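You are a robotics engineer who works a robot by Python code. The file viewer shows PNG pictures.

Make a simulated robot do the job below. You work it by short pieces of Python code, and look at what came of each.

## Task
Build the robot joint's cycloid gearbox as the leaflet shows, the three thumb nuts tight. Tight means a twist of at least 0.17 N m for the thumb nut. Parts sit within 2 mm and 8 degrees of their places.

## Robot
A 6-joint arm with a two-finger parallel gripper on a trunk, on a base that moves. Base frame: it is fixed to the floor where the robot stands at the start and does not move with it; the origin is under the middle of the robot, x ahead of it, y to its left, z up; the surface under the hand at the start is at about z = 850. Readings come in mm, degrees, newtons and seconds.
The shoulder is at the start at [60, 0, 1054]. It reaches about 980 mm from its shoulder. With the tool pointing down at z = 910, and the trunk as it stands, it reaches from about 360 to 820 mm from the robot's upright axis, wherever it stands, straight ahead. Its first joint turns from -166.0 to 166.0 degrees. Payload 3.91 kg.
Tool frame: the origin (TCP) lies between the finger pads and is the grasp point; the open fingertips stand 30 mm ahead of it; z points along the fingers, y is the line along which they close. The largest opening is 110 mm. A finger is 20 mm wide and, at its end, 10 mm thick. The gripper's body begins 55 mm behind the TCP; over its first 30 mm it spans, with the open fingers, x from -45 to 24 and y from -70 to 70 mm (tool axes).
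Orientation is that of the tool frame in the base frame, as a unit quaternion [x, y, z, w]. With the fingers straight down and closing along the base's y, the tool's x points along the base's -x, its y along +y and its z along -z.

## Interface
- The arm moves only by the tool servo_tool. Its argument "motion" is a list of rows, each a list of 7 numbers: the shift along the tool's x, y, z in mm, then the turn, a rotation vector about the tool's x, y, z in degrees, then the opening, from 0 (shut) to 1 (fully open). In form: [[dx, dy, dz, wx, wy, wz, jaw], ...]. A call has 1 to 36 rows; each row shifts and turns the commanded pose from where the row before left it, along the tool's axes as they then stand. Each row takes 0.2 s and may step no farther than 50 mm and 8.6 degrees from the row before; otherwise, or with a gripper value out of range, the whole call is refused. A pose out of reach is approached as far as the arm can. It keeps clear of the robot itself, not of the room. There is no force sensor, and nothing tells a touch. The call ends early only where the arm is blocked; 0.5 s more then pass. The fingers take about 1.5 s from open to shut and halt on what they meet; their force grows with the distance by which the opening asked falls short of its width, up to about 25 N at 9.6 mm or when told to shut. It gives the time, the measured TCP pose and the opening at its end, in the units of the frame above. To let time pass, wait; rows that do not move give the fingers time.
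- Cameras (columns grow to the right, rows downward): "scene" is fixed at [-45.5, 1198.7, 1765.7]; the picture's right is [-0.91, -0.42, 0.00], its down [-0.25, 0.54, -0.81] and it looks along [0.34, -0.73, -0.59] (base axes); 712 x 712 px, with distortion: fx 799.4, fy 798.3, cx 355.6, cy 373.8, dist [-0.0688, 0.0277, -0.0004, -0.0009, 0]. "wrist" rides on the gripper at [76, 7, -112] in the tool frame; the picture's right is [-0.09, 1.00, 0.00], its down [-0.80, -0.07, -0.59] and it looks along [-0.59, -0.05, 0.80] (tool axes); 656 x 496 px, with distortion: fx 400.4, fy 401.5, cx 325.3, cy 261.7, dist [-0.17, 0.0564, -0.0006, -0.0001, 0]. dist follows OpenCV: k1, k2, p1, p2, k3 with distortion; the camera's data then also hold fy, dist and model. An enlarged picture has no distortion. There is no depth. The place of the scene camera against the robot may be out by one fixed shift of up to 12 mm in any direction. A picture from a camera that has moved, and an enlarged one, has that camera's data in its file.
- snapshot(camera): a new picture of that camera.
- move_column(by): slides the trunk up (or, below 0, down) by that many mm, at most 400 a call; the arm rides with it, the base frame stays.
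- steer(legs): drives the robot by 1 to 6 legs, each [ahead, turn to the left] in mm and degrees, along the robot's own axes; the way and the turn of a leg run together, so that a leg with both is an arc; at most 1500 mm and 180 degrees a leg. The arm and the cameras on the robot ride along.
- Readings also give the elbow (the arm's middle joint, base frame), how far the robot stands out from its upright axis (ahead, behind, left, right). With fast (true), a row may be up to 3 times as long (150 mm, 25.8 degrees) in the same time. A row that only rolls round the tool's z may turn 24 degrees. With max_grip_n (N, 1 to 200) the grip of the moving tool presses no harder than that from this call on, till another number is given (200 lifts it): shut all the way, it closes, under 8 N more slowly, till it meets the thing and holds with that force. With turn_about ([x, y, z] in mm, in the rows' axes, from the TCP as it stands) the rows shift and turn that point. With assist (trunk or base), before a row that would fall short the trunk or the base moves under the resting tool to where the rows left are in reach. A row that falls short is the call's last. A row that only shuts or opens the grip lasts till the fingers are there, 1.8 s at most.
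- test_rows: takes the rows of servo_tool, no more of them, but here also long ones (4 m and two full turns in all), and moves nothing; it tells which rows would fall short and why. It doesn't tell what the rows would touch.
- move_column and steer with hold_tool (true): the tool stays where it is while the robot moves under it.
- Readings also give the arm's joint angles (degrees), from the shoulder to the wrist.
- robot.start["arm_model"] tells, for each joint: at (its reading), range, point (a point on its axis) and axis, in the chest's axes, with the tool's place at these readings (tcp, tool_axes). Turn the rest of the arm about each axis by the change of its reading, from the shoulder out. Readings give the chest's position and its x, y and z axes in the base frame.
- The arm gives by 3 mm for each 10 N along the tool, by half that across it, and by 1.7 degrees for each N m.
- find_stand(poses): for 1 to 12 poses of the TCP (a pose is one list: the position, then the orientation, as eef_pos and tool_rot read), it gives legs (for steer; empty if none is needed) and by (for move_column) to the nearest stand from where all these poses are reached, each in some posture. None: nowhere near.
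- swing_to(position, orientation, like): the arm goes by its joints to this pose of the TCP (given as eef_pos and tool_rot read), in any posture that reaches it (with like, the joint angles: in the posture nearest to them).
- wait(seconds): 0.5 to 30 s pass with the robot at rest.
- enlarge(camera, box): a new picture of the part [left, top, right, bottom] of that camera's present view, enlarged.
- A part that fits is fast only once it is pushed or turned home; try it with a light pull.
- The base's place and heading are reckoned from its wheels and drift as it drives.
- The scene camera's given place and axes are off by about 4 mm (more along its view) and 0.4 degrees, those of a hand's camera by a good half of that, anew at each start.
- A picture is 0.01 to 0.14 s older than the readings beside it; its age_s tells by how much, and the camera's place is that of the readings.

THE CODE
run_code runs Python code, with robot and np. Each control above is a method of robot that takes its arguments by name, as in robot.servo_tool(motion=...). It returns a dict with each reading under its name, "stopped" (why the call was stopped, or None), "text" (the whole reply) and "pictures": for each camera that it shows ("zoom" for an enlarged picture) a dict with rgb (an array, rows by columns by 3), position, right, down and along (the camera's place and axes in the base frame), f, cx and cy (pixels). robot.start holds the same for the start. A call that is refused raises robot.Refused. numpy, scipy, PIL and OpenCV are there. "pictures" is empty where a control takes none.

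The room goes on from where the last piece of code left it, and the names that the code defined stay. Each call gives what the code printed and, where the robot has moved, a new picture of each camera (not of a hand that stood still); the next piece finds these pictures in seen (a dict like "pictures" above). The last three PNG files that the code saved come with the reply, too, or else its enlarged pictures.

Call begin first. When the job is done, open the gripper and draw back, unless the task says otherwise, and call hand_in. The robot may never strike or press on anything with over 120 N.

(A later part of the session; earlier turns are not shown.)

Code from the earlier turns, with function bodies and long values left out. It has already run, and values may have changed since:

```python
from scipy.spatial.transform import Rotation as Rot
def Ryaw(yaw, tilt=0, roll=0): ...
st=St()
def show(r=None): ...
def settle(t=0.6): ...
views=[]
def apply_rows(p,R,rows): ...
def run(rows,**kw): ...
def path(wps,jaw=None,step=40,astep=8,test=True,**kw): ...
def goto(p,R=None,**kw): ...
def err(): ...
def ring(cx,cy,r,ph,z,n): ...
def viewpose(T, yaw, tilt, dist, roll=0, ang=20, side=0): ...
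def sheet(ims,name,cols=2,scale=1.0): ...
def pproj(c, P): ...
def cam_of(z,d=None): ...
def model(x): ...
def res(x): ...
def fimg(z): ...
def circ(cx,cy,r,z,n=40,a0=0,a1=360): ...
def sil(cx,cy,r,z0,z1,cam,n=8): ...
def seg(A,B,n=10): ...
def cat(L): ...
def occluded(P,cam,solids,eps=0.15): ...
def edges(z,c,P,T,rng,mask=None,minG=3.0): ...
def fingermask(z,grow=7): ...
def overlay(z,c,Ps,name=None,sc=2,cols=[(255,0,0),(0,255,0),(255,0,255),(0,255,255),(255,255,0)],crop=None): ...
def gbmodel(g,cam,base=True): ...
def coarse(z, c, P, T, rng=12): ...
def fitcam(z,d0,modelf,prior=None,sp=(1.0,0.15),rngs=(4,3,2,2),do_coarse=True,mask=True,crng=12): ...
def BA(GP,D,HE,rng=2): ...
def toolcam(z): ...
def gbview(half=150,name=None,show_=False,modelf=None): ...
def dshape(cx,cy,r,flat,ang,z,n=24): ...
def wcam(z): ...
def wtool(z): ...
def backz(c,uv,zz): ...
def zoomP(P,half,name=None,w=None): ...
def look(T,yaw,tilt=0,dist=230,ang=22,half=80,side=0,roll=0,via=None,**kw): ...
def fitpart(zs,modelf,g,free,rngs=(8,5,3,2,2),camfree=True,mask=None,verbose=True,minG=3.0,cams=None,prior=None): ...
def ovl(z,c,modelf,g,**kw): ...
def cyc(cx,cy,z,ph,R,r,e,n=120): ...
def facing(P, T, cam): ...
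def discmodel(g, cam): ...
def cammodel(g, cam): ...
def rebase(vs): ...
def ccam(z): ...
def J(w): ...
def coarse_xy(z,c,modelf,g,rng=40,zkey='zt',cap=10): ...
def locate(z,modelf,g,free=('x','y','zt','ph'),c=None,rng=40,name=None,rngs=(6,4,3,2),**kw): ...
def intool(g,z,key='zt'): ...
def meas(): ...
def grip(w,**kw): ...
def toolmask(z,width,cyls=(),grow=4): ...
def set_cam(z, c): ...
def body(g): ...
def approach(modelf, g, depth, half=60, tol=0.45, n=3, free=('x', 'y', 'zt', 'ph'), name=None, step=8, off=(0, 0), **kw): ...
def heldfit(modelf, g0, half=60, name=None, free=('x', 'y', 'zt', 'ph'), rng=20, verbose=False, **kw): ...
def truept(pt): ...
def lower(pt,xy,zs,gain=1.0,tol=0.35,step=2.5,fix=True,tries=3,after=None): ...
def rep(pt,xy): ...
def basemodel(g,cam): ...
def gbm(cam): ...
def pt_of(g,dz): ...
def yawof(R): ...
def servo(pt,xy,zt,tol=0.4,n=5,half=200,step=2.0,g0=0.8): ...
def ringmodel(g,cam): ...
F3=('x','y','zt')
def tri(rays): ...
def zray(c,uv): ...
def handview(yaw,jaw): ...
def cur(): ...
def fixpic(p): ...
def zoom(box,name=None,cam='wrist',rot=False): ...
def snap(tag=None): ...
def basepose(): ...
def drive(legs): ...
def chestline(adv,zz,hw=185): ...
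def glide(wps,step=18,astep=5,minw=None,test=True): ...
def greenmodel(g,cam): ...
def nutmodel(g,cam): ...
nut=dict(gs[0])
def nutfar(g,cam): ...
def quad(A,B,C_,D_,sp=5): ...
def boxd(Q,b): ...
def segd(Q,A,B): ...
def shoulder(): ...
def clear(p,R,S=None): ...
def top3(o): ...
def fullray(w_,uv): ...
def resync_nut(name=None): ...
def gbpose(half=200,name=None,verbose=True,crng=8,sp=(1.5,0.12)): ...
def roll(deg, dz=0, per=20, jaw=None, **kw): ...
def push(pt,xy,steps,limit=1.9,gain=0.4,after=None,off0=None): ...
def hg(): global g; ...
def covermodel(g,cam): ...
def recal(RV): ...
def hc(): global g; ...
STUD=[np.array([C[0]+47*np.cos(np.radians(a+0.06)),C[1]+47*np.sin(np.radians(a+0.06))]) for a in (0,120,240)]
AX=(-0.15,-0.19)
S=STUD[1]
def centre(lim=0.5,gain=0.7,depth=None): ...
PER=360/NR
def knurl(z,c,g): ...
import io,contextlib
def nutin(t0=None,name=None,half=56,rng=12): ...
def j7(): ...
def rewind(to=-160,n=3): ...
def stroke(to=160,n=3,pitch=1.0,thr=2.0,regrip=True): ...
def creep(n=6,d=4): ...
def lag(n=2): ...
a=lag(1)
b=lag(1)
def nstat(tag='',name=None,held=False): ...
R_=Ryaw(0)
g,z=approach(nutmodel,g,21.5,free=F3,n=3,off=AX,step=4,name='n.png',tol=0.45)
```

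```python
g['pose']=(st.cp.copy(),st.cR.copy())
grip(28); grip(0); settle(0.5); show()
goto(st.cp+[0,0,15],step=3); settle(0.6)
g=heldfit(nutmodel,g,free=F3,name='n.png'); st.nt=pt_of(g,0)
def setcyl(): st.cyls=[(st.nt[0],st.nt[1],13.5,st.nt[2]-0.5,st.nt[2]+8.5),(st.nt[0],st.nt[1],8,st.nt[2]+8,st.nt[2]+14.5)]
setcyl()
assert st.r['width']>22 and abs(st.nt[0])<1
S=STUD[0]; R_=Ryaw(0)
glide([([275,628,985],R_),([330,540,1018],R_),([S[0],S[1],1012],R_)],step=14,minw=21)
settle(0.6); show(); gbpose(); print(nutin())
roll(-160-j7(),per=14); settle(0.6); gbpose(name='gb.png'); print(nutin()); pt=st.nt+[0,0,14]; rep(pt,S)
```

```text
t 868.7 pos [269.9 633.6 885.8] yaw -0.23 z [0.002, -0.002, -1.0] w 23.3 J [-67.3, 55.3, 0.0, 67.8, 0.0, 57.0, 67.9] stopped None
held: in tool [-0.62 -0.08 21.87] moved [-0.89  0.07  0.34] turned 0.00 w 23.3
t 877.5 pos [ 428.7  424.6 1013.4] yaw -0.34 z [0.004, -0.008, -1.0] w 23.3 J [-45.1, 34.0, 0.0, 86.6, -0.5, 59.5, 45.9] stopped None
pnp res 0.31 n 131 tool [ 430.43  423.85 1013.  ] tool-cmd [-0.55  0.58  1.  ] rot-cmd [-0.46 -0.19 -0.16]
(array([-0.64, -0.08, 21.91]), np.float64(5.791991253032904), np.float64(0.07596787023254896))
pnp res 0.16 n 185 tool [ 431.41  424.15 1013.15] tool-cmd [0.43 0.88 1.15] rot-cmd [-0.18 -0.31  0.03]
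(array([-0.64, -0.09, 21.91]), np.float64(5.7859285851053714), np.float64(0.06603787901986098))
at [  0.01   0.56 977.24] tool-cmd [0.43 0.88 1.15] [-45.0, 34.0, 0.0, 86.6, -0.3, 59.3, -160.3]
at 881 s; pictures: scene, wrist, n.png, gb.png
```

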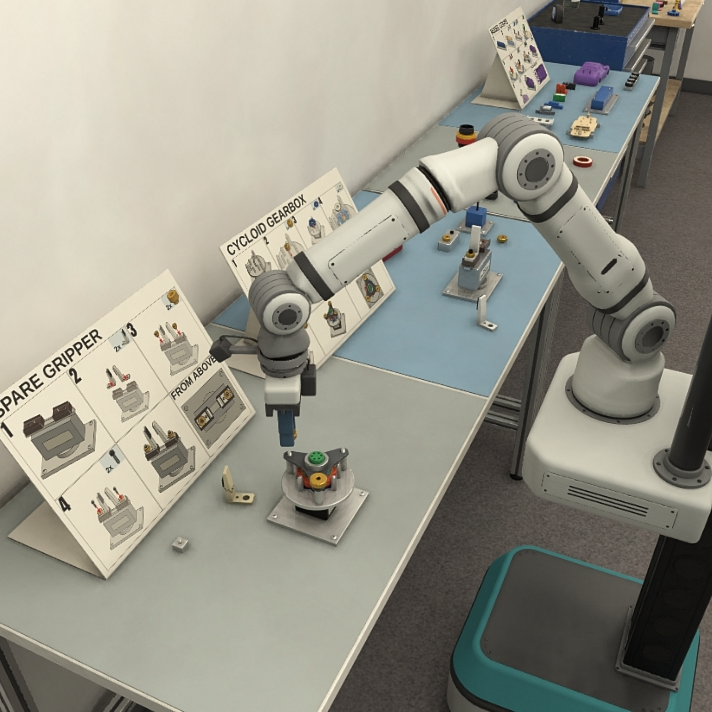

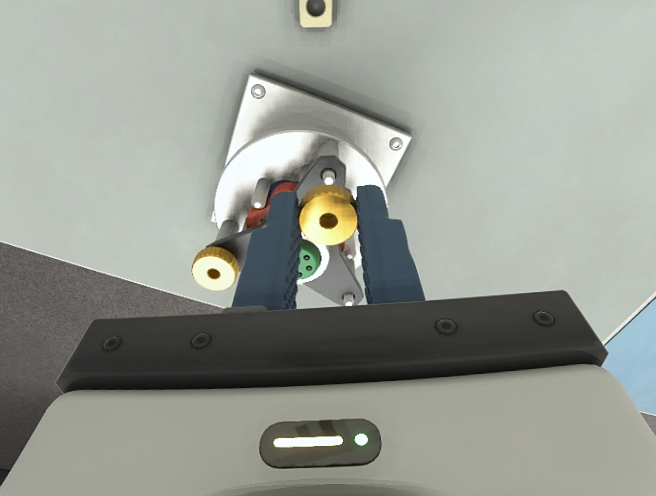

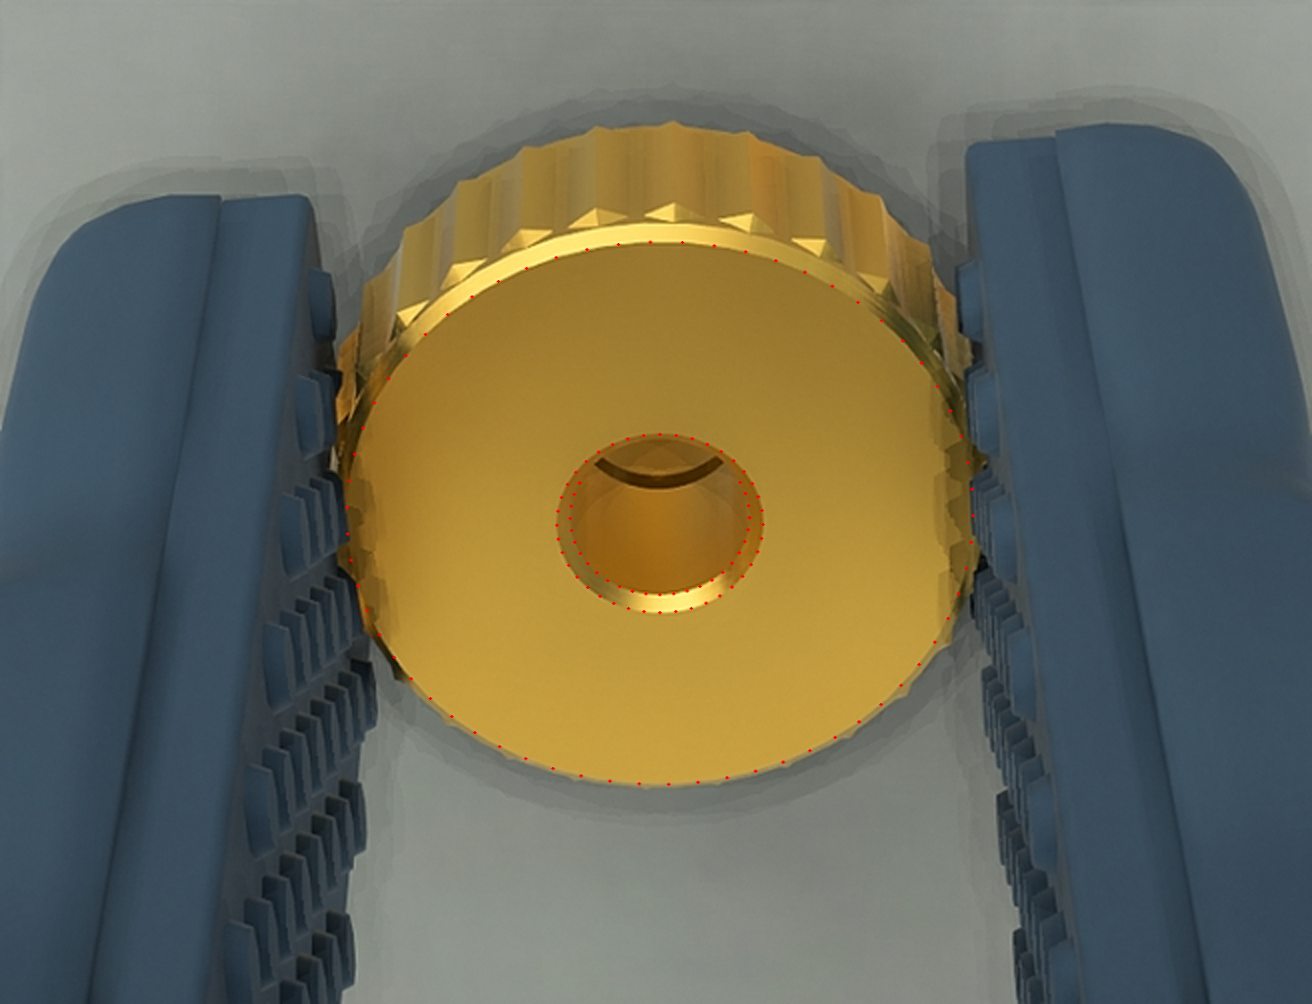

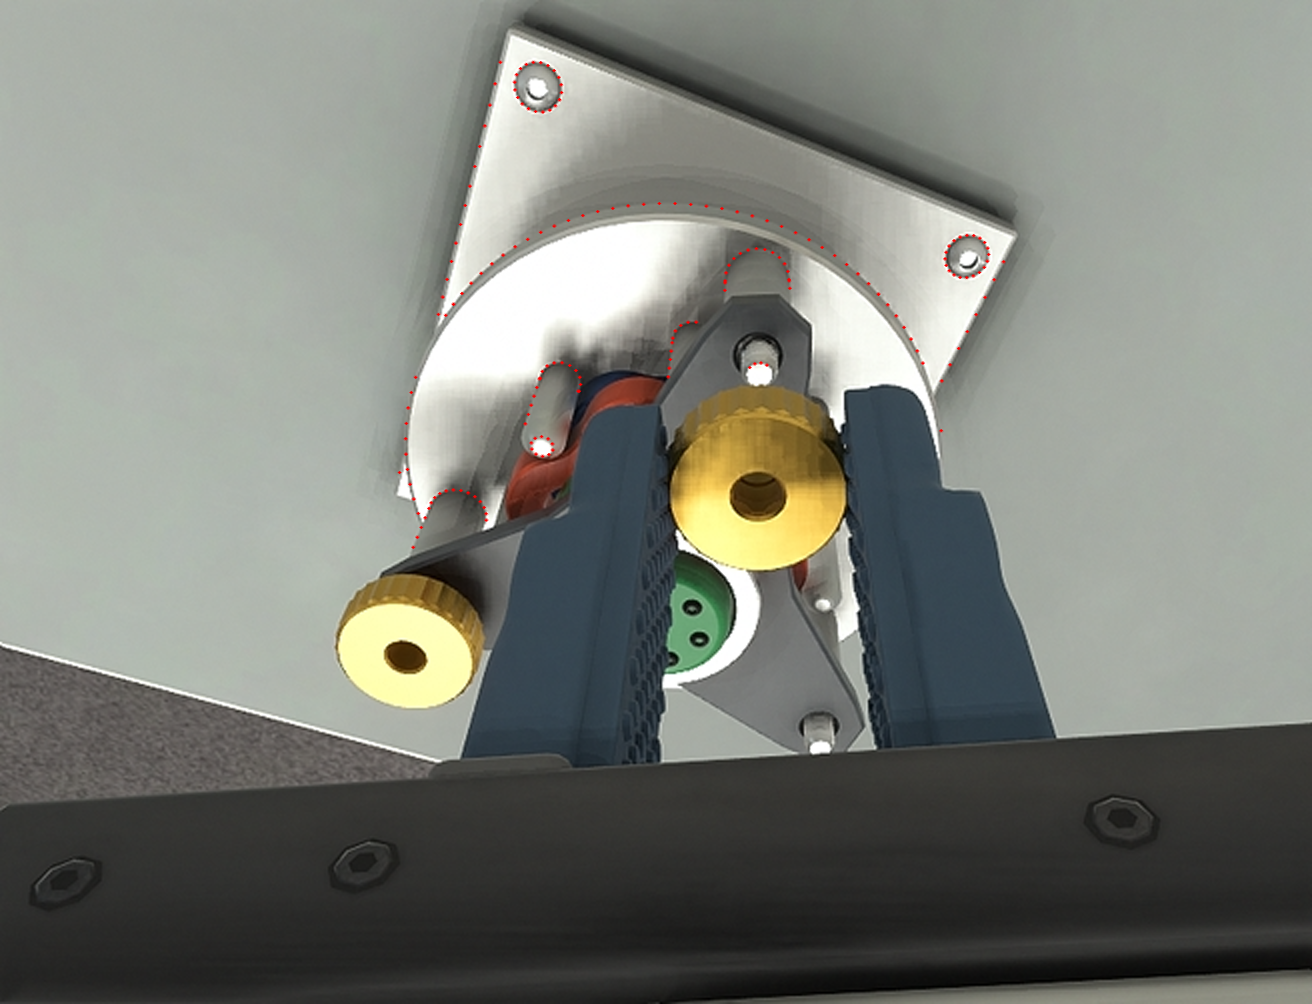

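```python
servo(pt,S,958,tol=0.6,n=2,step=4)
print(servo(pt,S,953.6,tol=0.5,n=4))
res=push(pt,S,[1.2,1,1,1,1,1,1,1],limit=1.3); print(res)
q=nstat('on',held=True)
assert not res and abs(q[2]-964.2)<0.8 and np.hypot(q[0],q[1])<0.5
goto(st.cp+[0,0,0.3],step=1)
for k in range(4):
    roll(80,dz=0.2,per=13); settle(0.5); nstat(k)
```

```text
at [ -0.83   0.28 956.98] tool-cmd [-0.41  1.04  0.13] [-45.0, 35.2, 0.0, 87.9, -0.4, 56.8, -160.3]
at [  0.59  -0.13 957.56] tool-cmd [0.54 0.78 0.  ] [-44.9, 35.3, 0.0, 87.7, -0.4, 56.9, -160.4]
at [ -0.68   0.92 954.36] tool-cmd [-0.24  1.74  0.76] [-45.1, 35.5, 0.0, 87.9, -0.4, 56.5, -160.2]
at [ -0.2    0.09 953.86] tool-cmd [-0.17  1.42  0.79] [-45.0, 35.5, 0.0, 88.0, -0.4, 56.4, -160.3]
True
at [  0.22  -0.15 952.23] tool-cmd [0.18 1.21 0.36] [-44.9, 35.6, 0.0, 88.1, -0.4, 56.3, -160.4]
at [  0.49  -0.08 952.6 ] tool-cmd [0.54 1.22 1.73] [-44.9, 35.6, 0.0, 88.0, -0.4, 56.3, -160.4]
at [  0.22   0.   950.88] tool-cmd [0.53 1.26 1.01] [-44.9, 35.8, 0.0, 88.0, -0.3, 56.2, -160.4]
at [  0.21   0.   950.76] tool-cmd [0.59 1.26 1.89] [-44.9, 35.8, 0.0, 88.0, -0.3, 56.1, -160.4]
at [  0.22   0.02 950.76] tool-cmd [0.68 1.28 2.89] [-44.9, 35.8, 0.0, 88.0, -0.3, 56.1, -160.4]
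resisted
False
on top [  0.16   0.03 964.62] in tool [-0.65 -0.07 22.07] kn 6.2 (0.08) tool-cmd [0.69 1.26 2.91] rot -0.01 J7 -160.4 w 23.4
0 top [  0.02  -0.18 964.2 ] in tool [-0.55 -0.08 21.92] kn 6.3 (0.08) tool-cmd [0.22 0.41 2.24] rot 0.00 J7 -80.3 w 23.4
1 top [ -0.12  -0.13 964.04] in tool [-0.49 -0.1  21.8 ] kn 6.6 (0.08) tool-cmd [-0.49  0.72  2.16] rot -0.19 J7 -0.1 w 23.4
2 top [  0.05   0.04 963.38] in tool [-0.64 -0.09 22.16] kn 8.0 (0.07) tool-cmd [-0.5   1.46  2.06] rot 0.04 J7 79.5 w 23.3
3 top [  0.01   0.01 963.24] in tool [-0.52 -0.08 21.97] kn 8.6 (0.08) tool-cmd [0.2  1.44 1.93] rot -0.01 J7 159.7 w 23.3
at 902 s; pictures: scene, wrist, 2443_zoom.png, 2447_zoom.png, 2449_zoom.png
```

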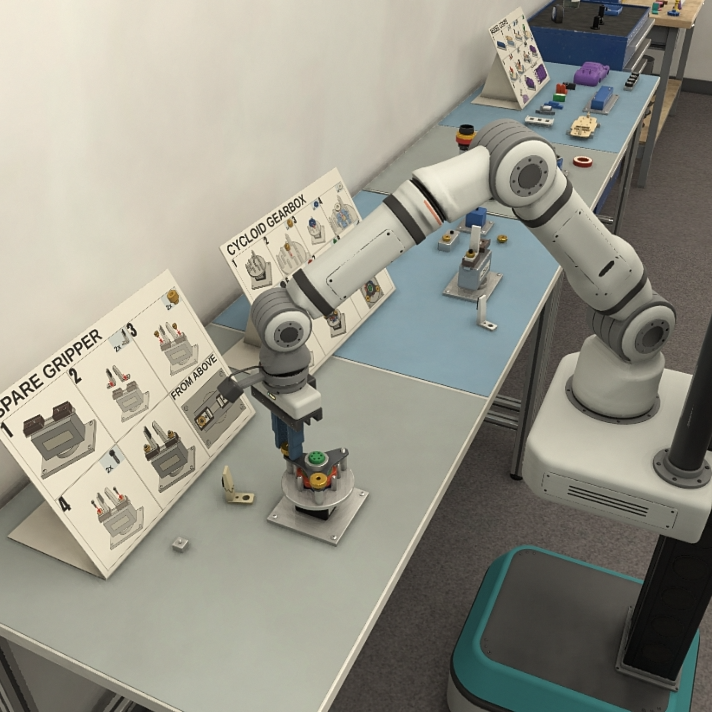

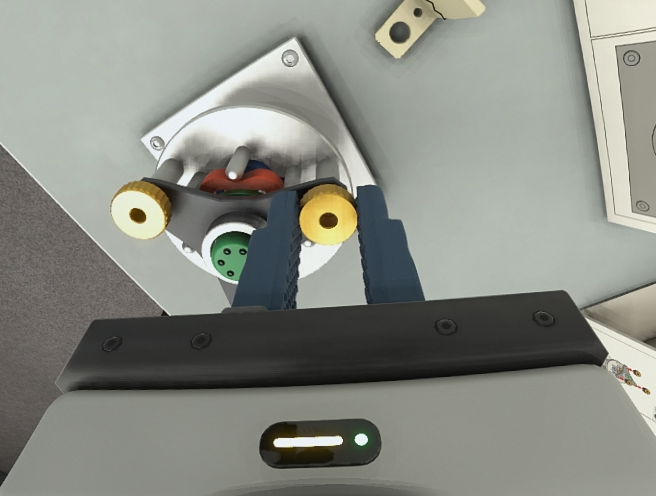

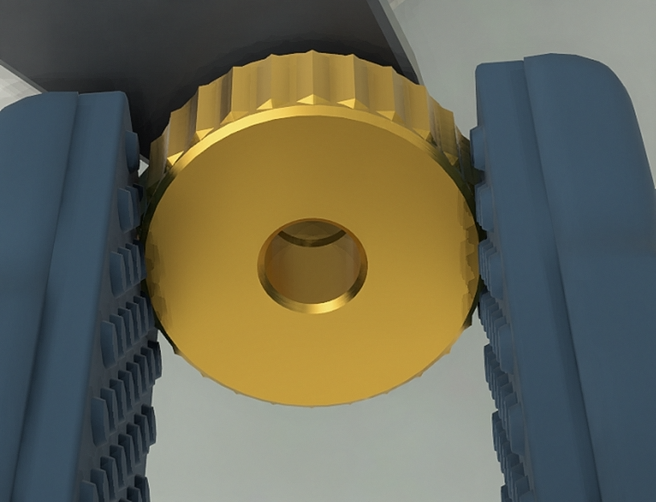

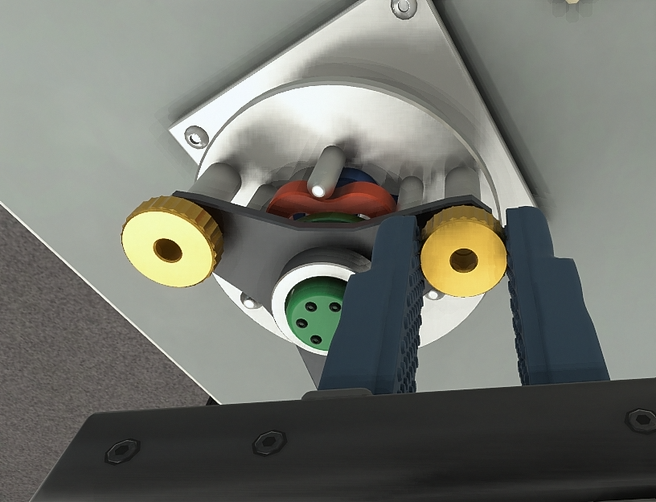

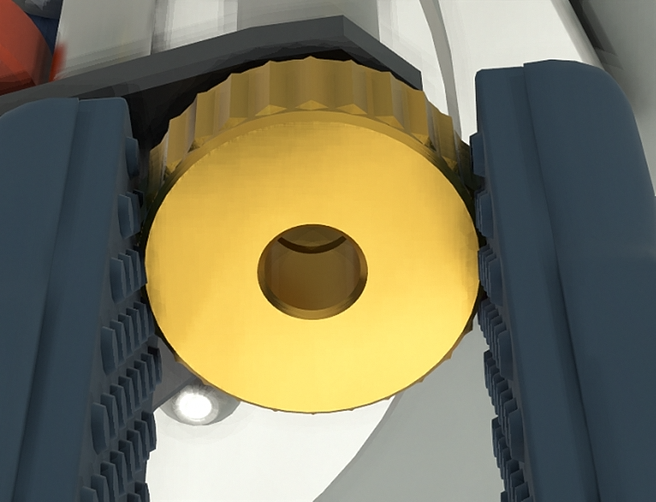

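```python
z0=st.ztop
goto(st.cp+[0,0,3.3],step=1); settle(0.5); q=nstat('pull')
goto(st.cp+[0,0,-1.8],step=1); settle(0.5); nstat('back')
assert q[2]-z0<0.5
def rewind(to=-160,n=3,depth=21.8):
    grip(31); settle(0.5); nstat('open'); centre(0.7)
    d=(to-j7())/n
    for k in range(n):
        roll(d,per=22); settle(0.5); nstat('rewind'); centre(1.0 if k<n-1 else 0.6,depth=None if k<n-1 else depth)
for i in range(3):
    rewind()
    if not stroke(n=3,thr=2.5): break
```

```text
pull top [  0.03  -0.05 963.15] in tool [-0.54 -0.09 22.01] kn 8.7 (0.08) tool-cmd [ 0.27  1.39 -1.42] rot 0.02 J7 159.6 w 23.3
back top [ -0.01  -0.03 963.17] in tool [-0.53 -0.08 22.  ] kn 8.7 (0.08) tool-cmd [0.2  1.41 0.39] rot 0.03 J7 159.6 w 23.3
open top [  0.    -0.02 963.23] in tool [-0.65 -0.15 22.73] kn 8.9 (0.08) tool-cmd [0.3  1.51 1.17] rot 0.05 J7 159.6 w 31.2
rewind top [  0.08   0.03 963.17] in tool [ 1.06 -0.43 22.5 ] kn 4.8 (0.07) tool-cmd [1.06 1.33 0.89] rot 0.02 J7 53.2 w 31.2
  centred top [  0.11   0.02 963.08] in tool [ 0.02  0.16 22.68] kn 4.8 (0.07) tool-cmd [0.82 0.93 0.97] rot -0.06 J7 53.3 w 31.2
rewind top [ -0.03  -0.27 963.61] in tool [-0.04  0.44 21.7 ] kn 1.0 (0.08) tool-cmd [1.18 0.92 0.53] rot 0.06 J7 -53.2 w 31.2
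rewind top [  0.24   0.09 963.81] in tool [-0.24 -0.42 22.63] kn 10.5 (0.08) tool-cmd [1.37 0.92 1.66] rot 0.13 J7 -160.0 w 31.2
  centred top [  0.27   0.08 963.84] in tool [-0.2  -0.43 22.63] kn 10.6 (0.08) tool-cmd [1.49 0.77 2.27] rot 0.10 J7 -159.9 w 31.2
grip top [  0.28   0.05 963.83] in tool [ 0.5  -0.07 22.37] kn 10.5 (0.08) tool-cmd [0.75 0.72 1.99] rot 0.11 J7 -160.0 w 23.1
turn top [ -0.06  -0.16 963.15] in tool [ 0.38 -0.12 22.43] kn 10.0 (0.08) tool-cmd [0.66 1.09 1.67] rot 0.05 J7 -53.3 w 23.1
turn top [  0.07  -0.02 962.57] in tool [ 0.22 -0.12 22.62] kn 9.5 (0.07) tool-cmd [1.21 1.14 1.58] rot 0.15 J7 53.5 w 23.1
turn top [  0.05  -0.04 962.26] in tool [ 0.23 -0.09 22.62] kn 9.5 (0.08) tool-cmd [1.04 0.68 1.57] rot 0.16 J7 159.8 w 23.1
open top [  0.04  -0.07 962.17] in tool [ 0.64  0.39 23.19] kn 9.5 (0.08) tool-cmd [0.41 0.48 2.04] rot 0.17 J7 159.8 w 31.1
  centred top [  0.03  -0.08 962.23] in tool [-0.23 -0.4  22.83] kn 9.5 (0.08) tool-cmd [0.88 0.6  1.75] rot 0.17 J7 159.8 w 31.1
rewind top [  0.03   0.06 962.31] in tool [-0.89 -0.91 23.09] kn 5.4 (0.07) tool-cmd [-0.36  1.75  2.09] rot 0.04 J7 53.5 w 31.1
  centred top [  0.03   0.03 962.24] in tool [-0.2  -0.23 22.87] kn 5.4 (0.07) tool-cmd [-0.2   1.5   1.79] rot -0.02 J7 53.4 w 31.1
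rewind top [ -0.05  -0.14 962.59] in tool [ 0.17  0.54 22.95] kn 1.9 (0.08) tool-cmd [0.4  1.32 2.22] rot 0.07 J7 -53.3 w 31.1
rewind top [  0.21   0.1  962.87] in tool [-0.64 -0.49 23.57] kn 11.0 (0.07) tool-cmd [0.89 1.11 3.13] rot 0.22 J7 -160.1 w 31.1
  centred top [  0.23   0.04 962.94] in tool [-0.08 -0.4  22.  ] kn 11.1 (0.07) tool-cmd [0.77 0.83 2.88] rot 0.14 J7 -160.0 w 31.1
grip top [  0.19   0.05 962.85] in tool [-0.19 -0.09 21.79] kn 11.1 (0.07) tool-cmd [0.7  1.18 2.56] rot 0.15 J7 -160.1 w 23.7
turn top [ -0.04  -0.15 962.17] in tool [-0.19 -0.09 21.81] kn 10.9 (0.08) tool-cmd [0.23 0.78 2.21] rot 0.23 J7 -53.4 w 23.7
turn top [ -0.05   0.03 961.94] in tool [-0.17 -0.12 21.9 ] kn 10.6 (0.07) tool-cmd [0.23 1.33 2.35] rot 0.12 J7 53.3 w 23.7
turn top [  0.06   0.01 961.46] in tool [-0.23 -0.1  22.13] kn 11.1 (0.07) tool-cmd [0.61 1.31 2.4 ] rot -0.10 J7 160.2 w 23.7
open top [  0.06   0.07 961.51] in tool [ 0.75 -0.65 24.16] kn 10.9 (0.08) tool-cmd [0.69 0.26 4.48] rot -0.07 J7 160.2 w 30.5
  centred top [  0.08  -0.   961.36] in tool [-0.06  0.06 23.82] kn 10.8 (0.08) tool-cmd [0.45 0.5  4.  ] rot -0.11 J7 160.3 w 30.5
rewind top [  0.03   0.01 961.39] in tool [ 1.18 -0.39 24.15] kn 6.3 (0.07) tool-cmd [1.49 0.65 4.36] rot 0.29 J7 53.3 w 30.5
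  centred top [  0.12  -0.01 961.26] in tool [-0.4   0.41 23.78] kn 6.3 (0.07) tool-cmd [0.85 0.06 3.85] rot 0.22 J7 53.4 w 30.5
rewind top [ -0.05  -0.15 961.65] in tool [ 0.7  -0.06 23.1 ] kn 2.9 (0.08) tool-cmd [1.1  0.91 3.57] rot -0.05 J7 -53.3 w 30.5
rewind top [  0.26   0.12 962.25] in tool [ 0.14  0.84 22.31] kn 11.7 (0.08) tool-cmd [0.95 1.28 3.37] rot 0.32 J7 -160.1 w 30.5
  centred top [  0.2    0.06 961.94] in tool [ 0.01 -0.17 22.25] kn 11.6 (0.08) tool-cmd [0.96 0.91 3.37] rot 0.32 J7 -160.2 w 30.5
grip top [  0.11   0.06 961.88] in tool [-0.11 -0.07 22.9 ] kn 11.7 (0.08) tool-cmd [0.92 1.06 3.95] rot 0.30 J7 -160.2 w 23.5
turn top [ -0.01  -0.06 961.09] in tool [-0.18 -0.09 23.01] kn 11.9 (0.08) tool-cmd [0.76 0.69 3.57] rot 0.06 J7 -53.5 w 23.5
turn top [ -0.03   0.04 961.04] in tool [-0.19 -0.1  23.02] kn 11.8 (0.07) tool-cmd [0.66 1.14 3.83] rot 0.01 J7 53.3 w 23.5
turn top [ -0.05  -0.12 960.37] in tool [-0.36 -0.08 23.25] kn 0.2 (0.07) tool-cmd [0.96 1.26 3.68] rot -0.16 J7 160.5 w 23.5
at 962 s; pictures: scene, wrist, 2658_zoom.png, 2662_zoom.png, 2664_zoom.png
```

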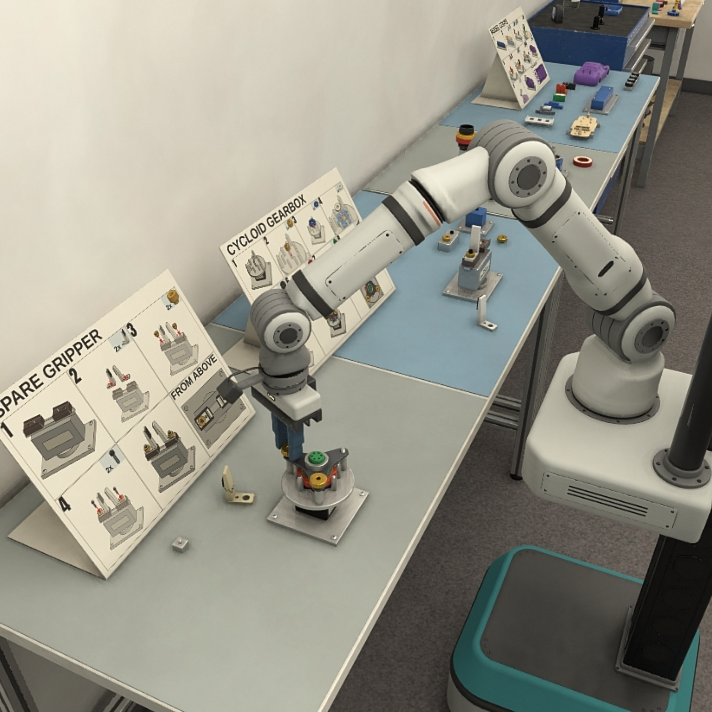

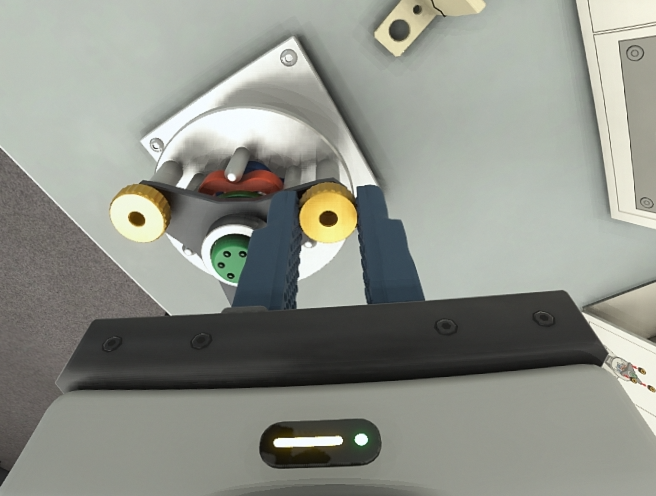

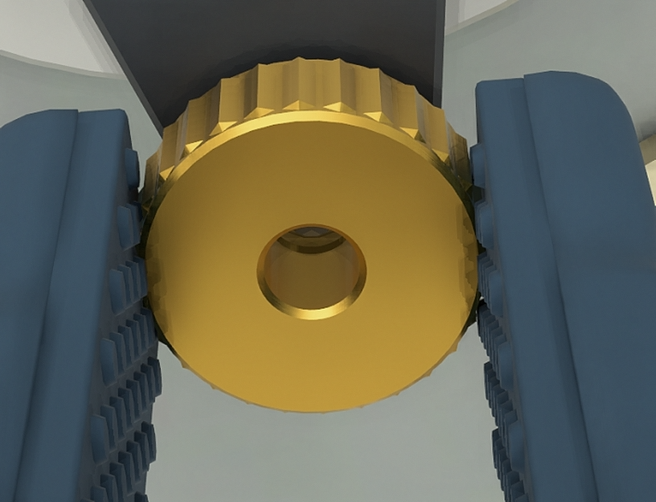

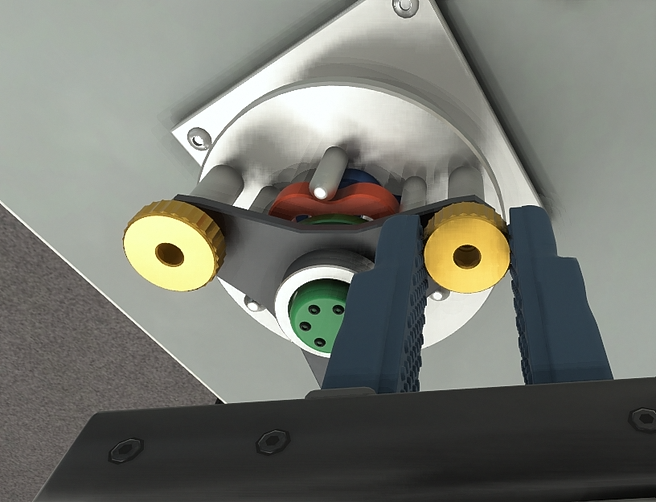

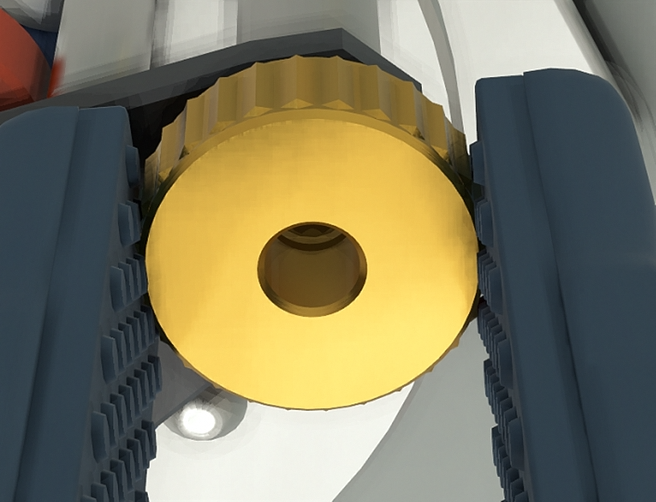

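```python
def tighten(d=8,maxj=162,need=4):
    nstat('start'); k0=st.kn; y0=yawof(st.tR); cnt=0; tot=0
    while j7()+d<maxj:
        roll(d,dz=0 if cnt else d/360,per=d); settle(0.5)
        with contextlib.redirect_stdout(io.StringIO()): nstat()
        y=yawof(st.tR); dy=-((y-y0+180)%360-180); dk=(st.kn-k0+2.5)%PER-2.5; k0,y0=st.kn,y; tot+=dy-dk
        print('hand %.1f nut %.1f (sum %.0f)'%(dy,dy-dk,tot),'lag %.2f'%np.degrees(Rot.from_matrix(st.tR@st.cR.T).as_rotvec())[2],'top %.2f'%st.ztop,st.nt,'w',st.r['width'],'J7',j7())
        if dy-dk<0.25*dy: cnt+=1; d=4
        else: cnt=0
        if cnt>=need: return True
    return False
def springback():
    a=lag(1); grip(31); settle(0.6); b=lag(1); print('lag',a[0],b[0],'joint',a[2][6],b[2][6],'twist ~%.2f N m'%((a[0][0]-b[0][0])/1.7)); nstat('open')
rewind(depth=21); grip(0); settle(0.5)
ok=tighten(); print(ok)
if ok: springback()
```

```text
open top [  0.08  -0.04 960.49] in tool [-0.35  0.85 23.39] kn 12.5 (0.07) tool-cmd [0.26 1.72 3.93] rot 0.14 J7 160.2 w 31.2
  centred top [  0.04  -0.09 960.35] in tool [-0.58 -0.7  24.22] kn 12.5 (0.07) tool-cmd [1.13 1.67 4.63] rot 0.14 J7 160.1 w 31.2
rewind top [  0.05  -0.05 960.38] in tool [ 0.32  0.09 23.95] kn 8.1 (0.08) tool-cmd [0.49 1.22 4.39] rot 0.11 J7 53.3 w 31.2
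rewind top [ -0.04  -0.14 960.77] in tool [-0.31 -1.12 23.55] kn 4.4 (0.07) tool-cmd [-0.9   0.81  4.38] rot 0.29 J7 -53.5 w 31.2
rewind top [  0.14   0.01 961.08] in tool [-0.84 -0.04 23.  ] kn 0.8 (0.07) tool-cmd [1.1  1.78 4.15] rot 0.33 J7 -160.4 w 31.2
  centred top [  0.11   0.   960.89] in tool [-0.23 -1.02 22.57] kn 0.7 (0.07) tool-cmd [1.36 0.91 4.93] rot 0.31 J7 -160.4 w 31.2
start top [  0.07  -0.03 960.8 ] in tool [-0.39 -0.1  22.3 ] kn 0.6 (0.07) tool-cmd [1.07 1.77 4.56] rot 0.35 J7 -160.4 w 22.9
hand 8.1 nut 8.1 (sum 8) lag 0.26 top 961.12 [-0.41 -0.11 22.33] w 22.9 J7 -152.4
hand 8.1 nut 8.1 (sum 16) lag 0.16 top 961.37 [-0.35 -0.09 22.24] w 22.9 J7 -144.2
hand 7.9 nut 7.9 (sum 24) lag 0.21 top 961.24 [-0.41 -0.1  22.33] w 22.9 J7 -136.4
hand 8.2 nut 8.4 (sum 32) lag 0.01 top 961.31 [-0.28 -0.08 22.12] w 22.9 J7 -127.9
hand 7.7 nut 7.9 (sum 40) lag 0.27 top 961.13 [-0.27 -0.1  22.09] w 22.9 J7 -120.3
hand 8.2 nut 8.2 (sum 49) lag 0.11 top 960.79 [-0.3  -0.1  22.13] w 22.9 J7 -112.2
hand 8.1 nut 8.1 (sum 57) lag 0.06 top 960.78 [-0.23 -0.08 22.02] w 22.9 J7 -103.8
hand 8.0 nut 8.1 (sum 65) lag 0.06 top 960.60 [-0.3  -0.1  22.12] w 22.9 J7 -95.9
hand 8.1 nut 8.1 (sum 73) lag -0.02 top 960.68 [-0.3  -0.09 22.14] w 22.9 J7 -87.9
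hand 7.8 nut 8.0 (sum 81) lag 0.17 top 960.57 [-0.32 -0.1  22.15] w 22.9 J7 -80.1
hand 8.2 nut 8.3 (sum 89) lag -0.05 top 960.49 [-0.33 -0.1  22.17] w 22.9 J7 -71.8
hand 7.9 nut 8.0 (sum 97) lag 0.05 top 960.53 [-0.33 -0.12 22.16] w 22.9 J7 -64.0
hand 8.0 nut 8.1 (sum 105) lag 0.03 top 960.38 [-0.39 -0.13 22.21] w 22.9 J7 -56.0
hand 8.0 nut 8.0 (sum 113) lag 0.01 top 960.24 [-0.39 -0.1  22.2 ] w 22.9 J7 -48.0
hand 8.0 nut 7.8 (sum 121) lag 0.05 top 960.31 [-0.4  -0.1  22.22] w 22.9 J7 -40.1
hand 8.0 nut 7.8 (sum 129) lag 0.06 top 960.35 [-0.4  -0.1  22.22] w 22.9 J7 -32.1
hand 7.9 nut 8.1 (sum 137) lag 0.15 top 960.34 [-0.37 -0.08 22.19] w 22.9 J7 -24.2
hand 8.1 nut 8.0 (sum 145) lag 0.09 top 960.35 [-0.34 -0.07 22.17] w 22.9 J7 -16.3
hand 8.0 nut 8.2 (sum 153) lag 0.05 top 960.41 [-0.34 -0.11 22.14] w 22.9 J7 -7.9
hand 8.0 nut 8.0 (sum 161) lag 0.06 top 960.42 [-0.33 -0.1  22.13] w 22.9 J7 0.1
hand 8.0 nut 7.9 (sum 169) lag 0.09 top 960.20 [-0.36 -0.09 22.18] w 22.9 J7 7.9
hand 7.9 nut 7.7 (sum 177) lag 0.22 top 960.05 [-0.46 -0.09 22.33] w 22.9 J7 15.8
hand 8.0 nut 7.9 (sum 185) lag 0.25 top 960.15 [-0.41 -0.09 22.26] w 22.9 J7 23.6
hand 7.8 nut 7.8 (sum 192) lag 0.44 top 960.24 [-0.39 -0.07 22.23] w 22.9 J7 31.4
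hand 8.0 nut 8.0 (sum 200) lag 0.46 top 960.61 [-0.4  -0.08 22.25] w 22.9 J7 39.4
hand 8.3 nut 8.1 (sum 208) lag 0.15 top 960.55 [-0.3  -0.09 22.16] w 22.9 J7 47.7
hand 7.8 nut 6.9 (sum 215) lag 0.37 top 960.18 [-0.22 -0.08 22.23] w 22.9 J7 55.5
hand 7.9 nut 7.1 (sum 222) lag 0.50 top 959.91 [-0.2  -0.09 22.35] w 22.9 J7 63.6
hand 8.1 nut 7.1 (sum 230) lag 0.41 top 960.00 [ 0.06 -0.08 22.22] w 23.0 J7 71.4
hand 8.3 nut 0.4 (sum 230) lag 0.13 top 959.96 [ 1.33 -0.08 22.25] w 23.5 J7 80.0
hand 4.0 nut 0.0 (sum 230) lag 0.15 top 960.03 [ 1.22 -0.06 22.24] w 23.3 J7 83.9
hand 4.1 nut 0.1 (sum 230) lag 0.05 top 960.08 [ 1.49 -0.04 22.22] w 23.3 J7 88.0
hand 4.1 nut -0.1 (sum 230) lag -0.07 top 960.20 [ 1.   -0.05 22.18] w 22.9 J7 92.0
True
lag [-0.07] [-0.07] joint 92.0 92.0 twist ~0.00 N m
open top [ -0.02   0.2  960.22] in tool [ 1.72  1.07 21.9 ] kn 10.1 (0.08) tool-cmd [ 0.91 -0.1   4.25] rot -0.07 J7 92.0 w 31.2
at 1008 s; pictures: scene, wrist, 2913_zoom.png, 2915_zoom.png, 2917_zoom.png
```

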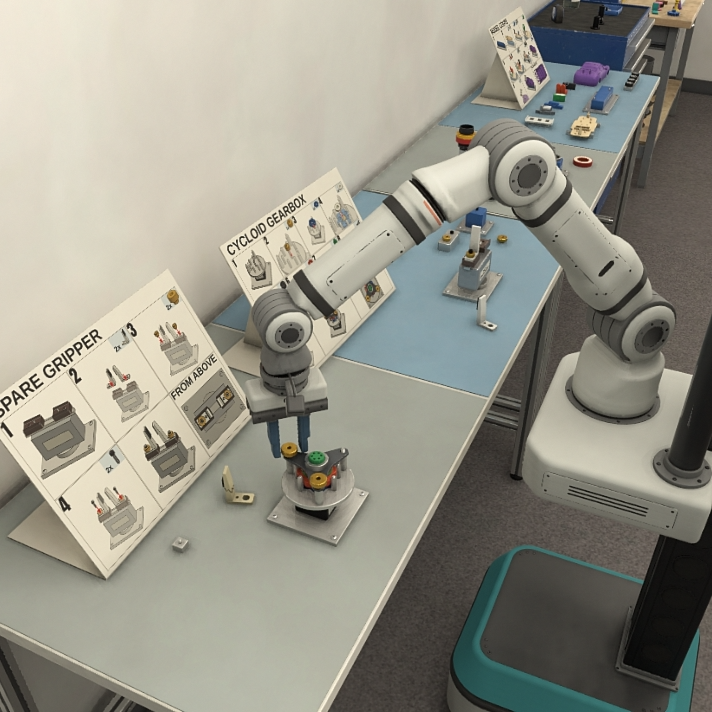

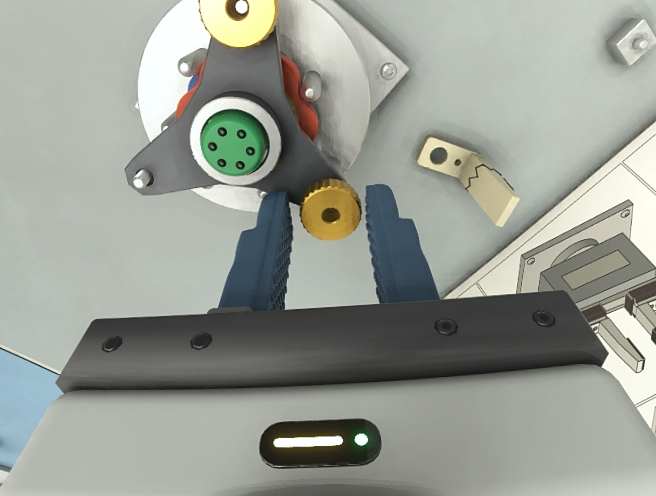

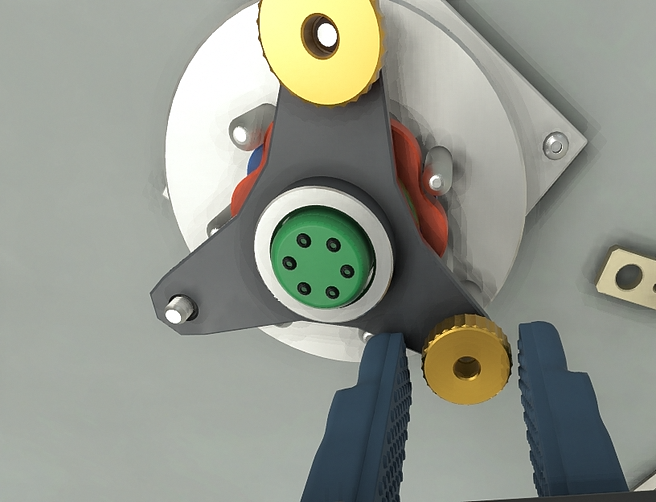

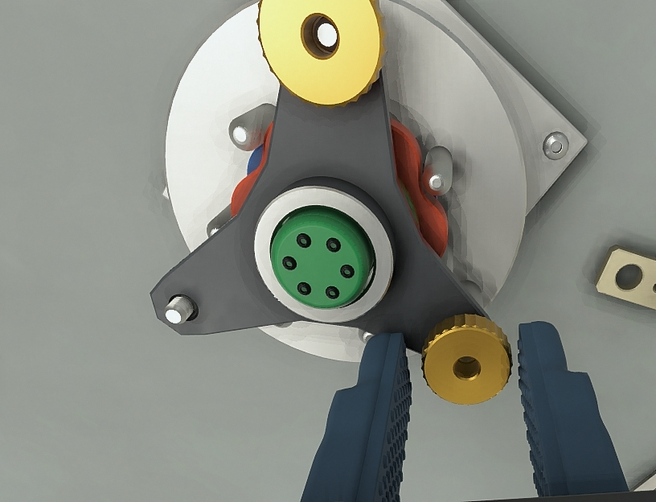

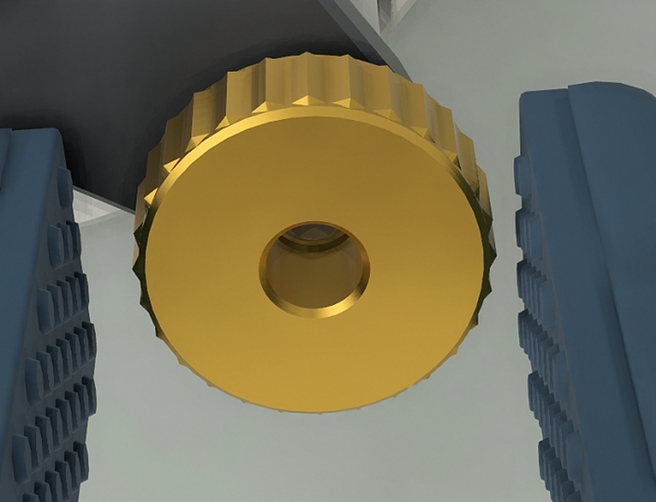

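```python
def confirm(depth=20.8,nsteps=8,d=2):
    centre(0.5,depth=depth); centre(0.6,depth=depth)
    l0=lag(1)[0][0]; grip(0); settle(0.5); nstat('grip'); k0=st.kn; y0=yawof(st.tR); tot=0
    for k in range(nsteps):
        roll(d,per=d); settle(0.5)
        with contextlib.redirect_stdout(io.StringIO()): nstat()
        y=yawof(st.tR); dy=-((y-y0+180)%360-180); dk=(st.kn-k0+2.5)%PER-2.5; k0,y0=st.kn,y; tot+=dy-dk
        l=np.degrees(Rot.from_matrix(st.tR@st.cR.T).as_rotvec())[2]
        print('hand %.1f nut %.1f (sum %.1f)'%(dy,dy-dk,tot),'lag-free %.2f'%(l-l0),st.nt,'w',st.r['width'],'J7',j7())
        if k>=2 and l-l0>0.4 and dy-dk<0.3*dy: break
    springback()
confirm()
```

```text
centred top [ -0.01   0.09 960.12] in tool [ 0.3   0.32 21.67] kn 10.1 (0.08) tool-cmd [ 0.76 -0.23  4.69] rot -0.07 J7 92.1 w 31.2
  centred top [ -0.04   0.05 960.05] in tool [-0.3  -1.12 21.38] kn 10.0 (0.07) tool-cmd [1.32 0.68 4.95] rot -0.07 J7 92.2 w 31.2
grip top [  0.02   0.1  960.1 ] in tool [-0.51 -0.09 21.14] kn 10.1 (0.07) tool-cmd [0.52 0.18 4.75] rot -0.14 J7 92.2 w 23.2
hand 1.7 nut -0.0 (sum -0.0) lag-free 0.21 [-0.42 -0.1  21.17] w 23.2 J7 94.0
hand 1.9 nut 0.2 (sum 0.2) lag-free 0.33 [-0.72 -0.08 21.09] w 23.1 J7 96.0
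hand 1.8 nut 0.4 (sum 0.5) lag-free 0.52 [-1.06 -0.1  21.19] w 23.1 J7 97.9
lag [0.44] [-0.11] joint 97.9 98.4 twist ~0.32 N m
open top [  0.05  -0.07 960.04] in tool [-1.14 -1.46 20.56] kn 2.5 (0.07) tool-cmd [1.35 1.46 4.1 ] rot -0.10 J7 98.4 w 31.1
at 1016 s; pictures: scene, wrist, 2964_zoom.png, 2966_zoom.png, 2968_zoom.png
```

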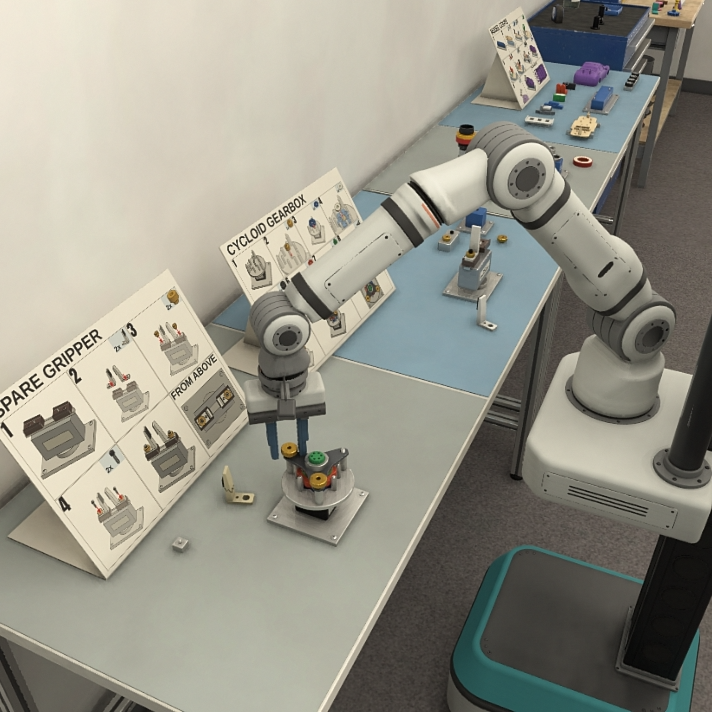

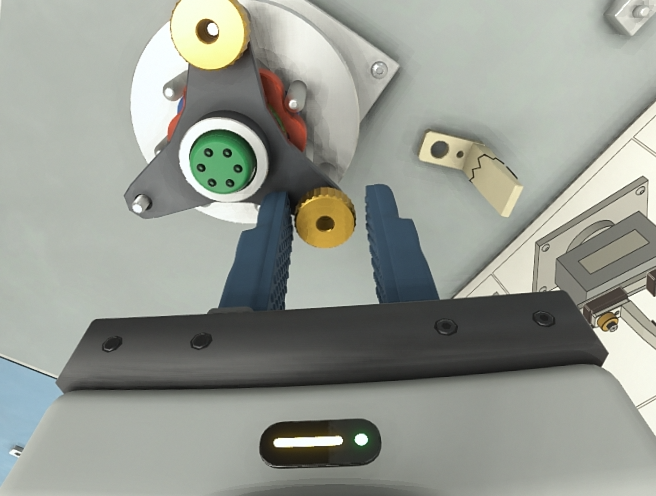

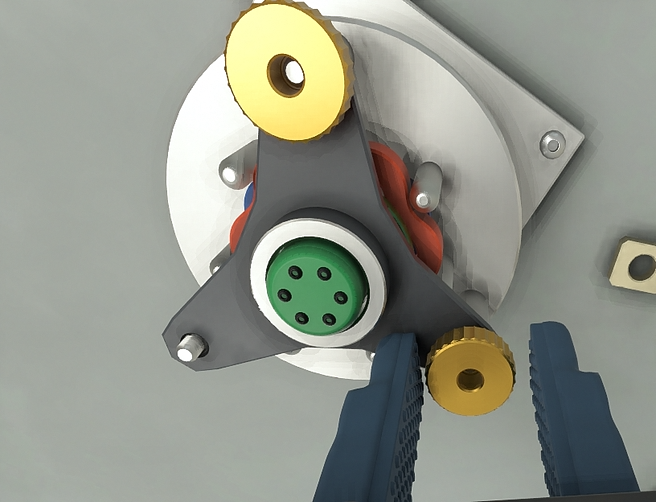

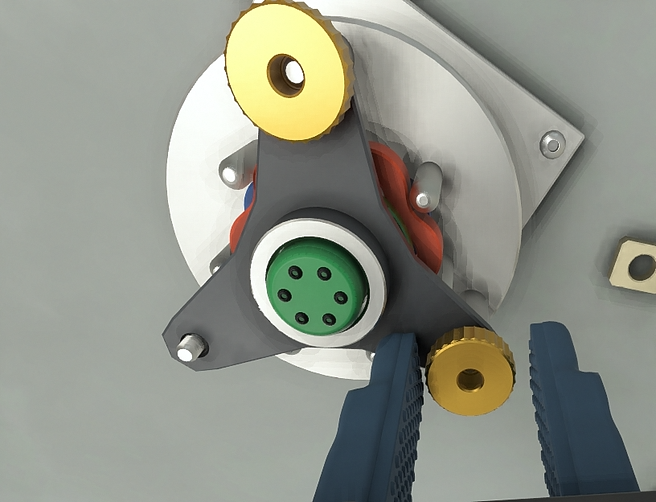

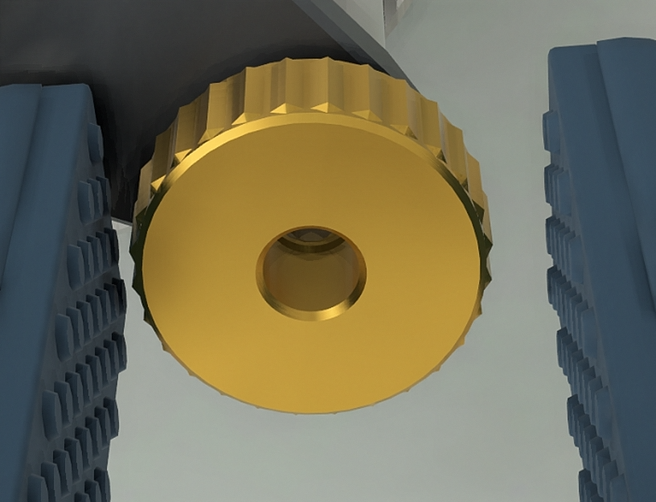

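```python
centre(0.7)
goto(st.cp+[0,0,14],step=4); st.cyls=[]
st.stack=st.stack+[(S[0],S[1],13,952,960.5),(S[0],S[1],7,946,952.5)]
goto(st.cp+[0,0,22],step=8)
roll(46-j7(),per=20); settle(0.7); gbpose(); recal([views[-1]])
zs=zoom([420,190,540,310],'s.png',cam='scene')
R_=Ryaw(0)
glide([([430,380,1070],R_),([450,0,1100],R_),([410,-370,1100],R_),([391,-586,1070],R_)],step=32)
settle(0.7); show(); snap()
```

```text
centred top [  0.07   0.01 959.97] in tool [-0.31 -0.41 20.37] kn 2.5 (0.07) tool-cmd [1.32 1.34 3.86] rot -0.07 J7 98.3 w 31.1
pnp res 0.29 n 129 tool [ 429.76  423.34 1017.66] tool-cmd [-0.09  0.81  5.17] rot-cmd [-0.01 -0.38 -0.09]
read [-0.05  0.01 -0.02] [-0.52  0.06  0.  ] cmd [-0.01 -0.38 -0.09] [-0.09  0.81  5.17]
t 1031.1 pos [ 390.4 -585.  1073. ] yaw -0.11 z [-0.002, -0.004, -1.0] w 31.1 J [57.4, 49.5, 0.0, 48.8, -0.2, 81.5, -57.1] stopped None
at 1031 s; pictures: scene, wrist, s.png
```

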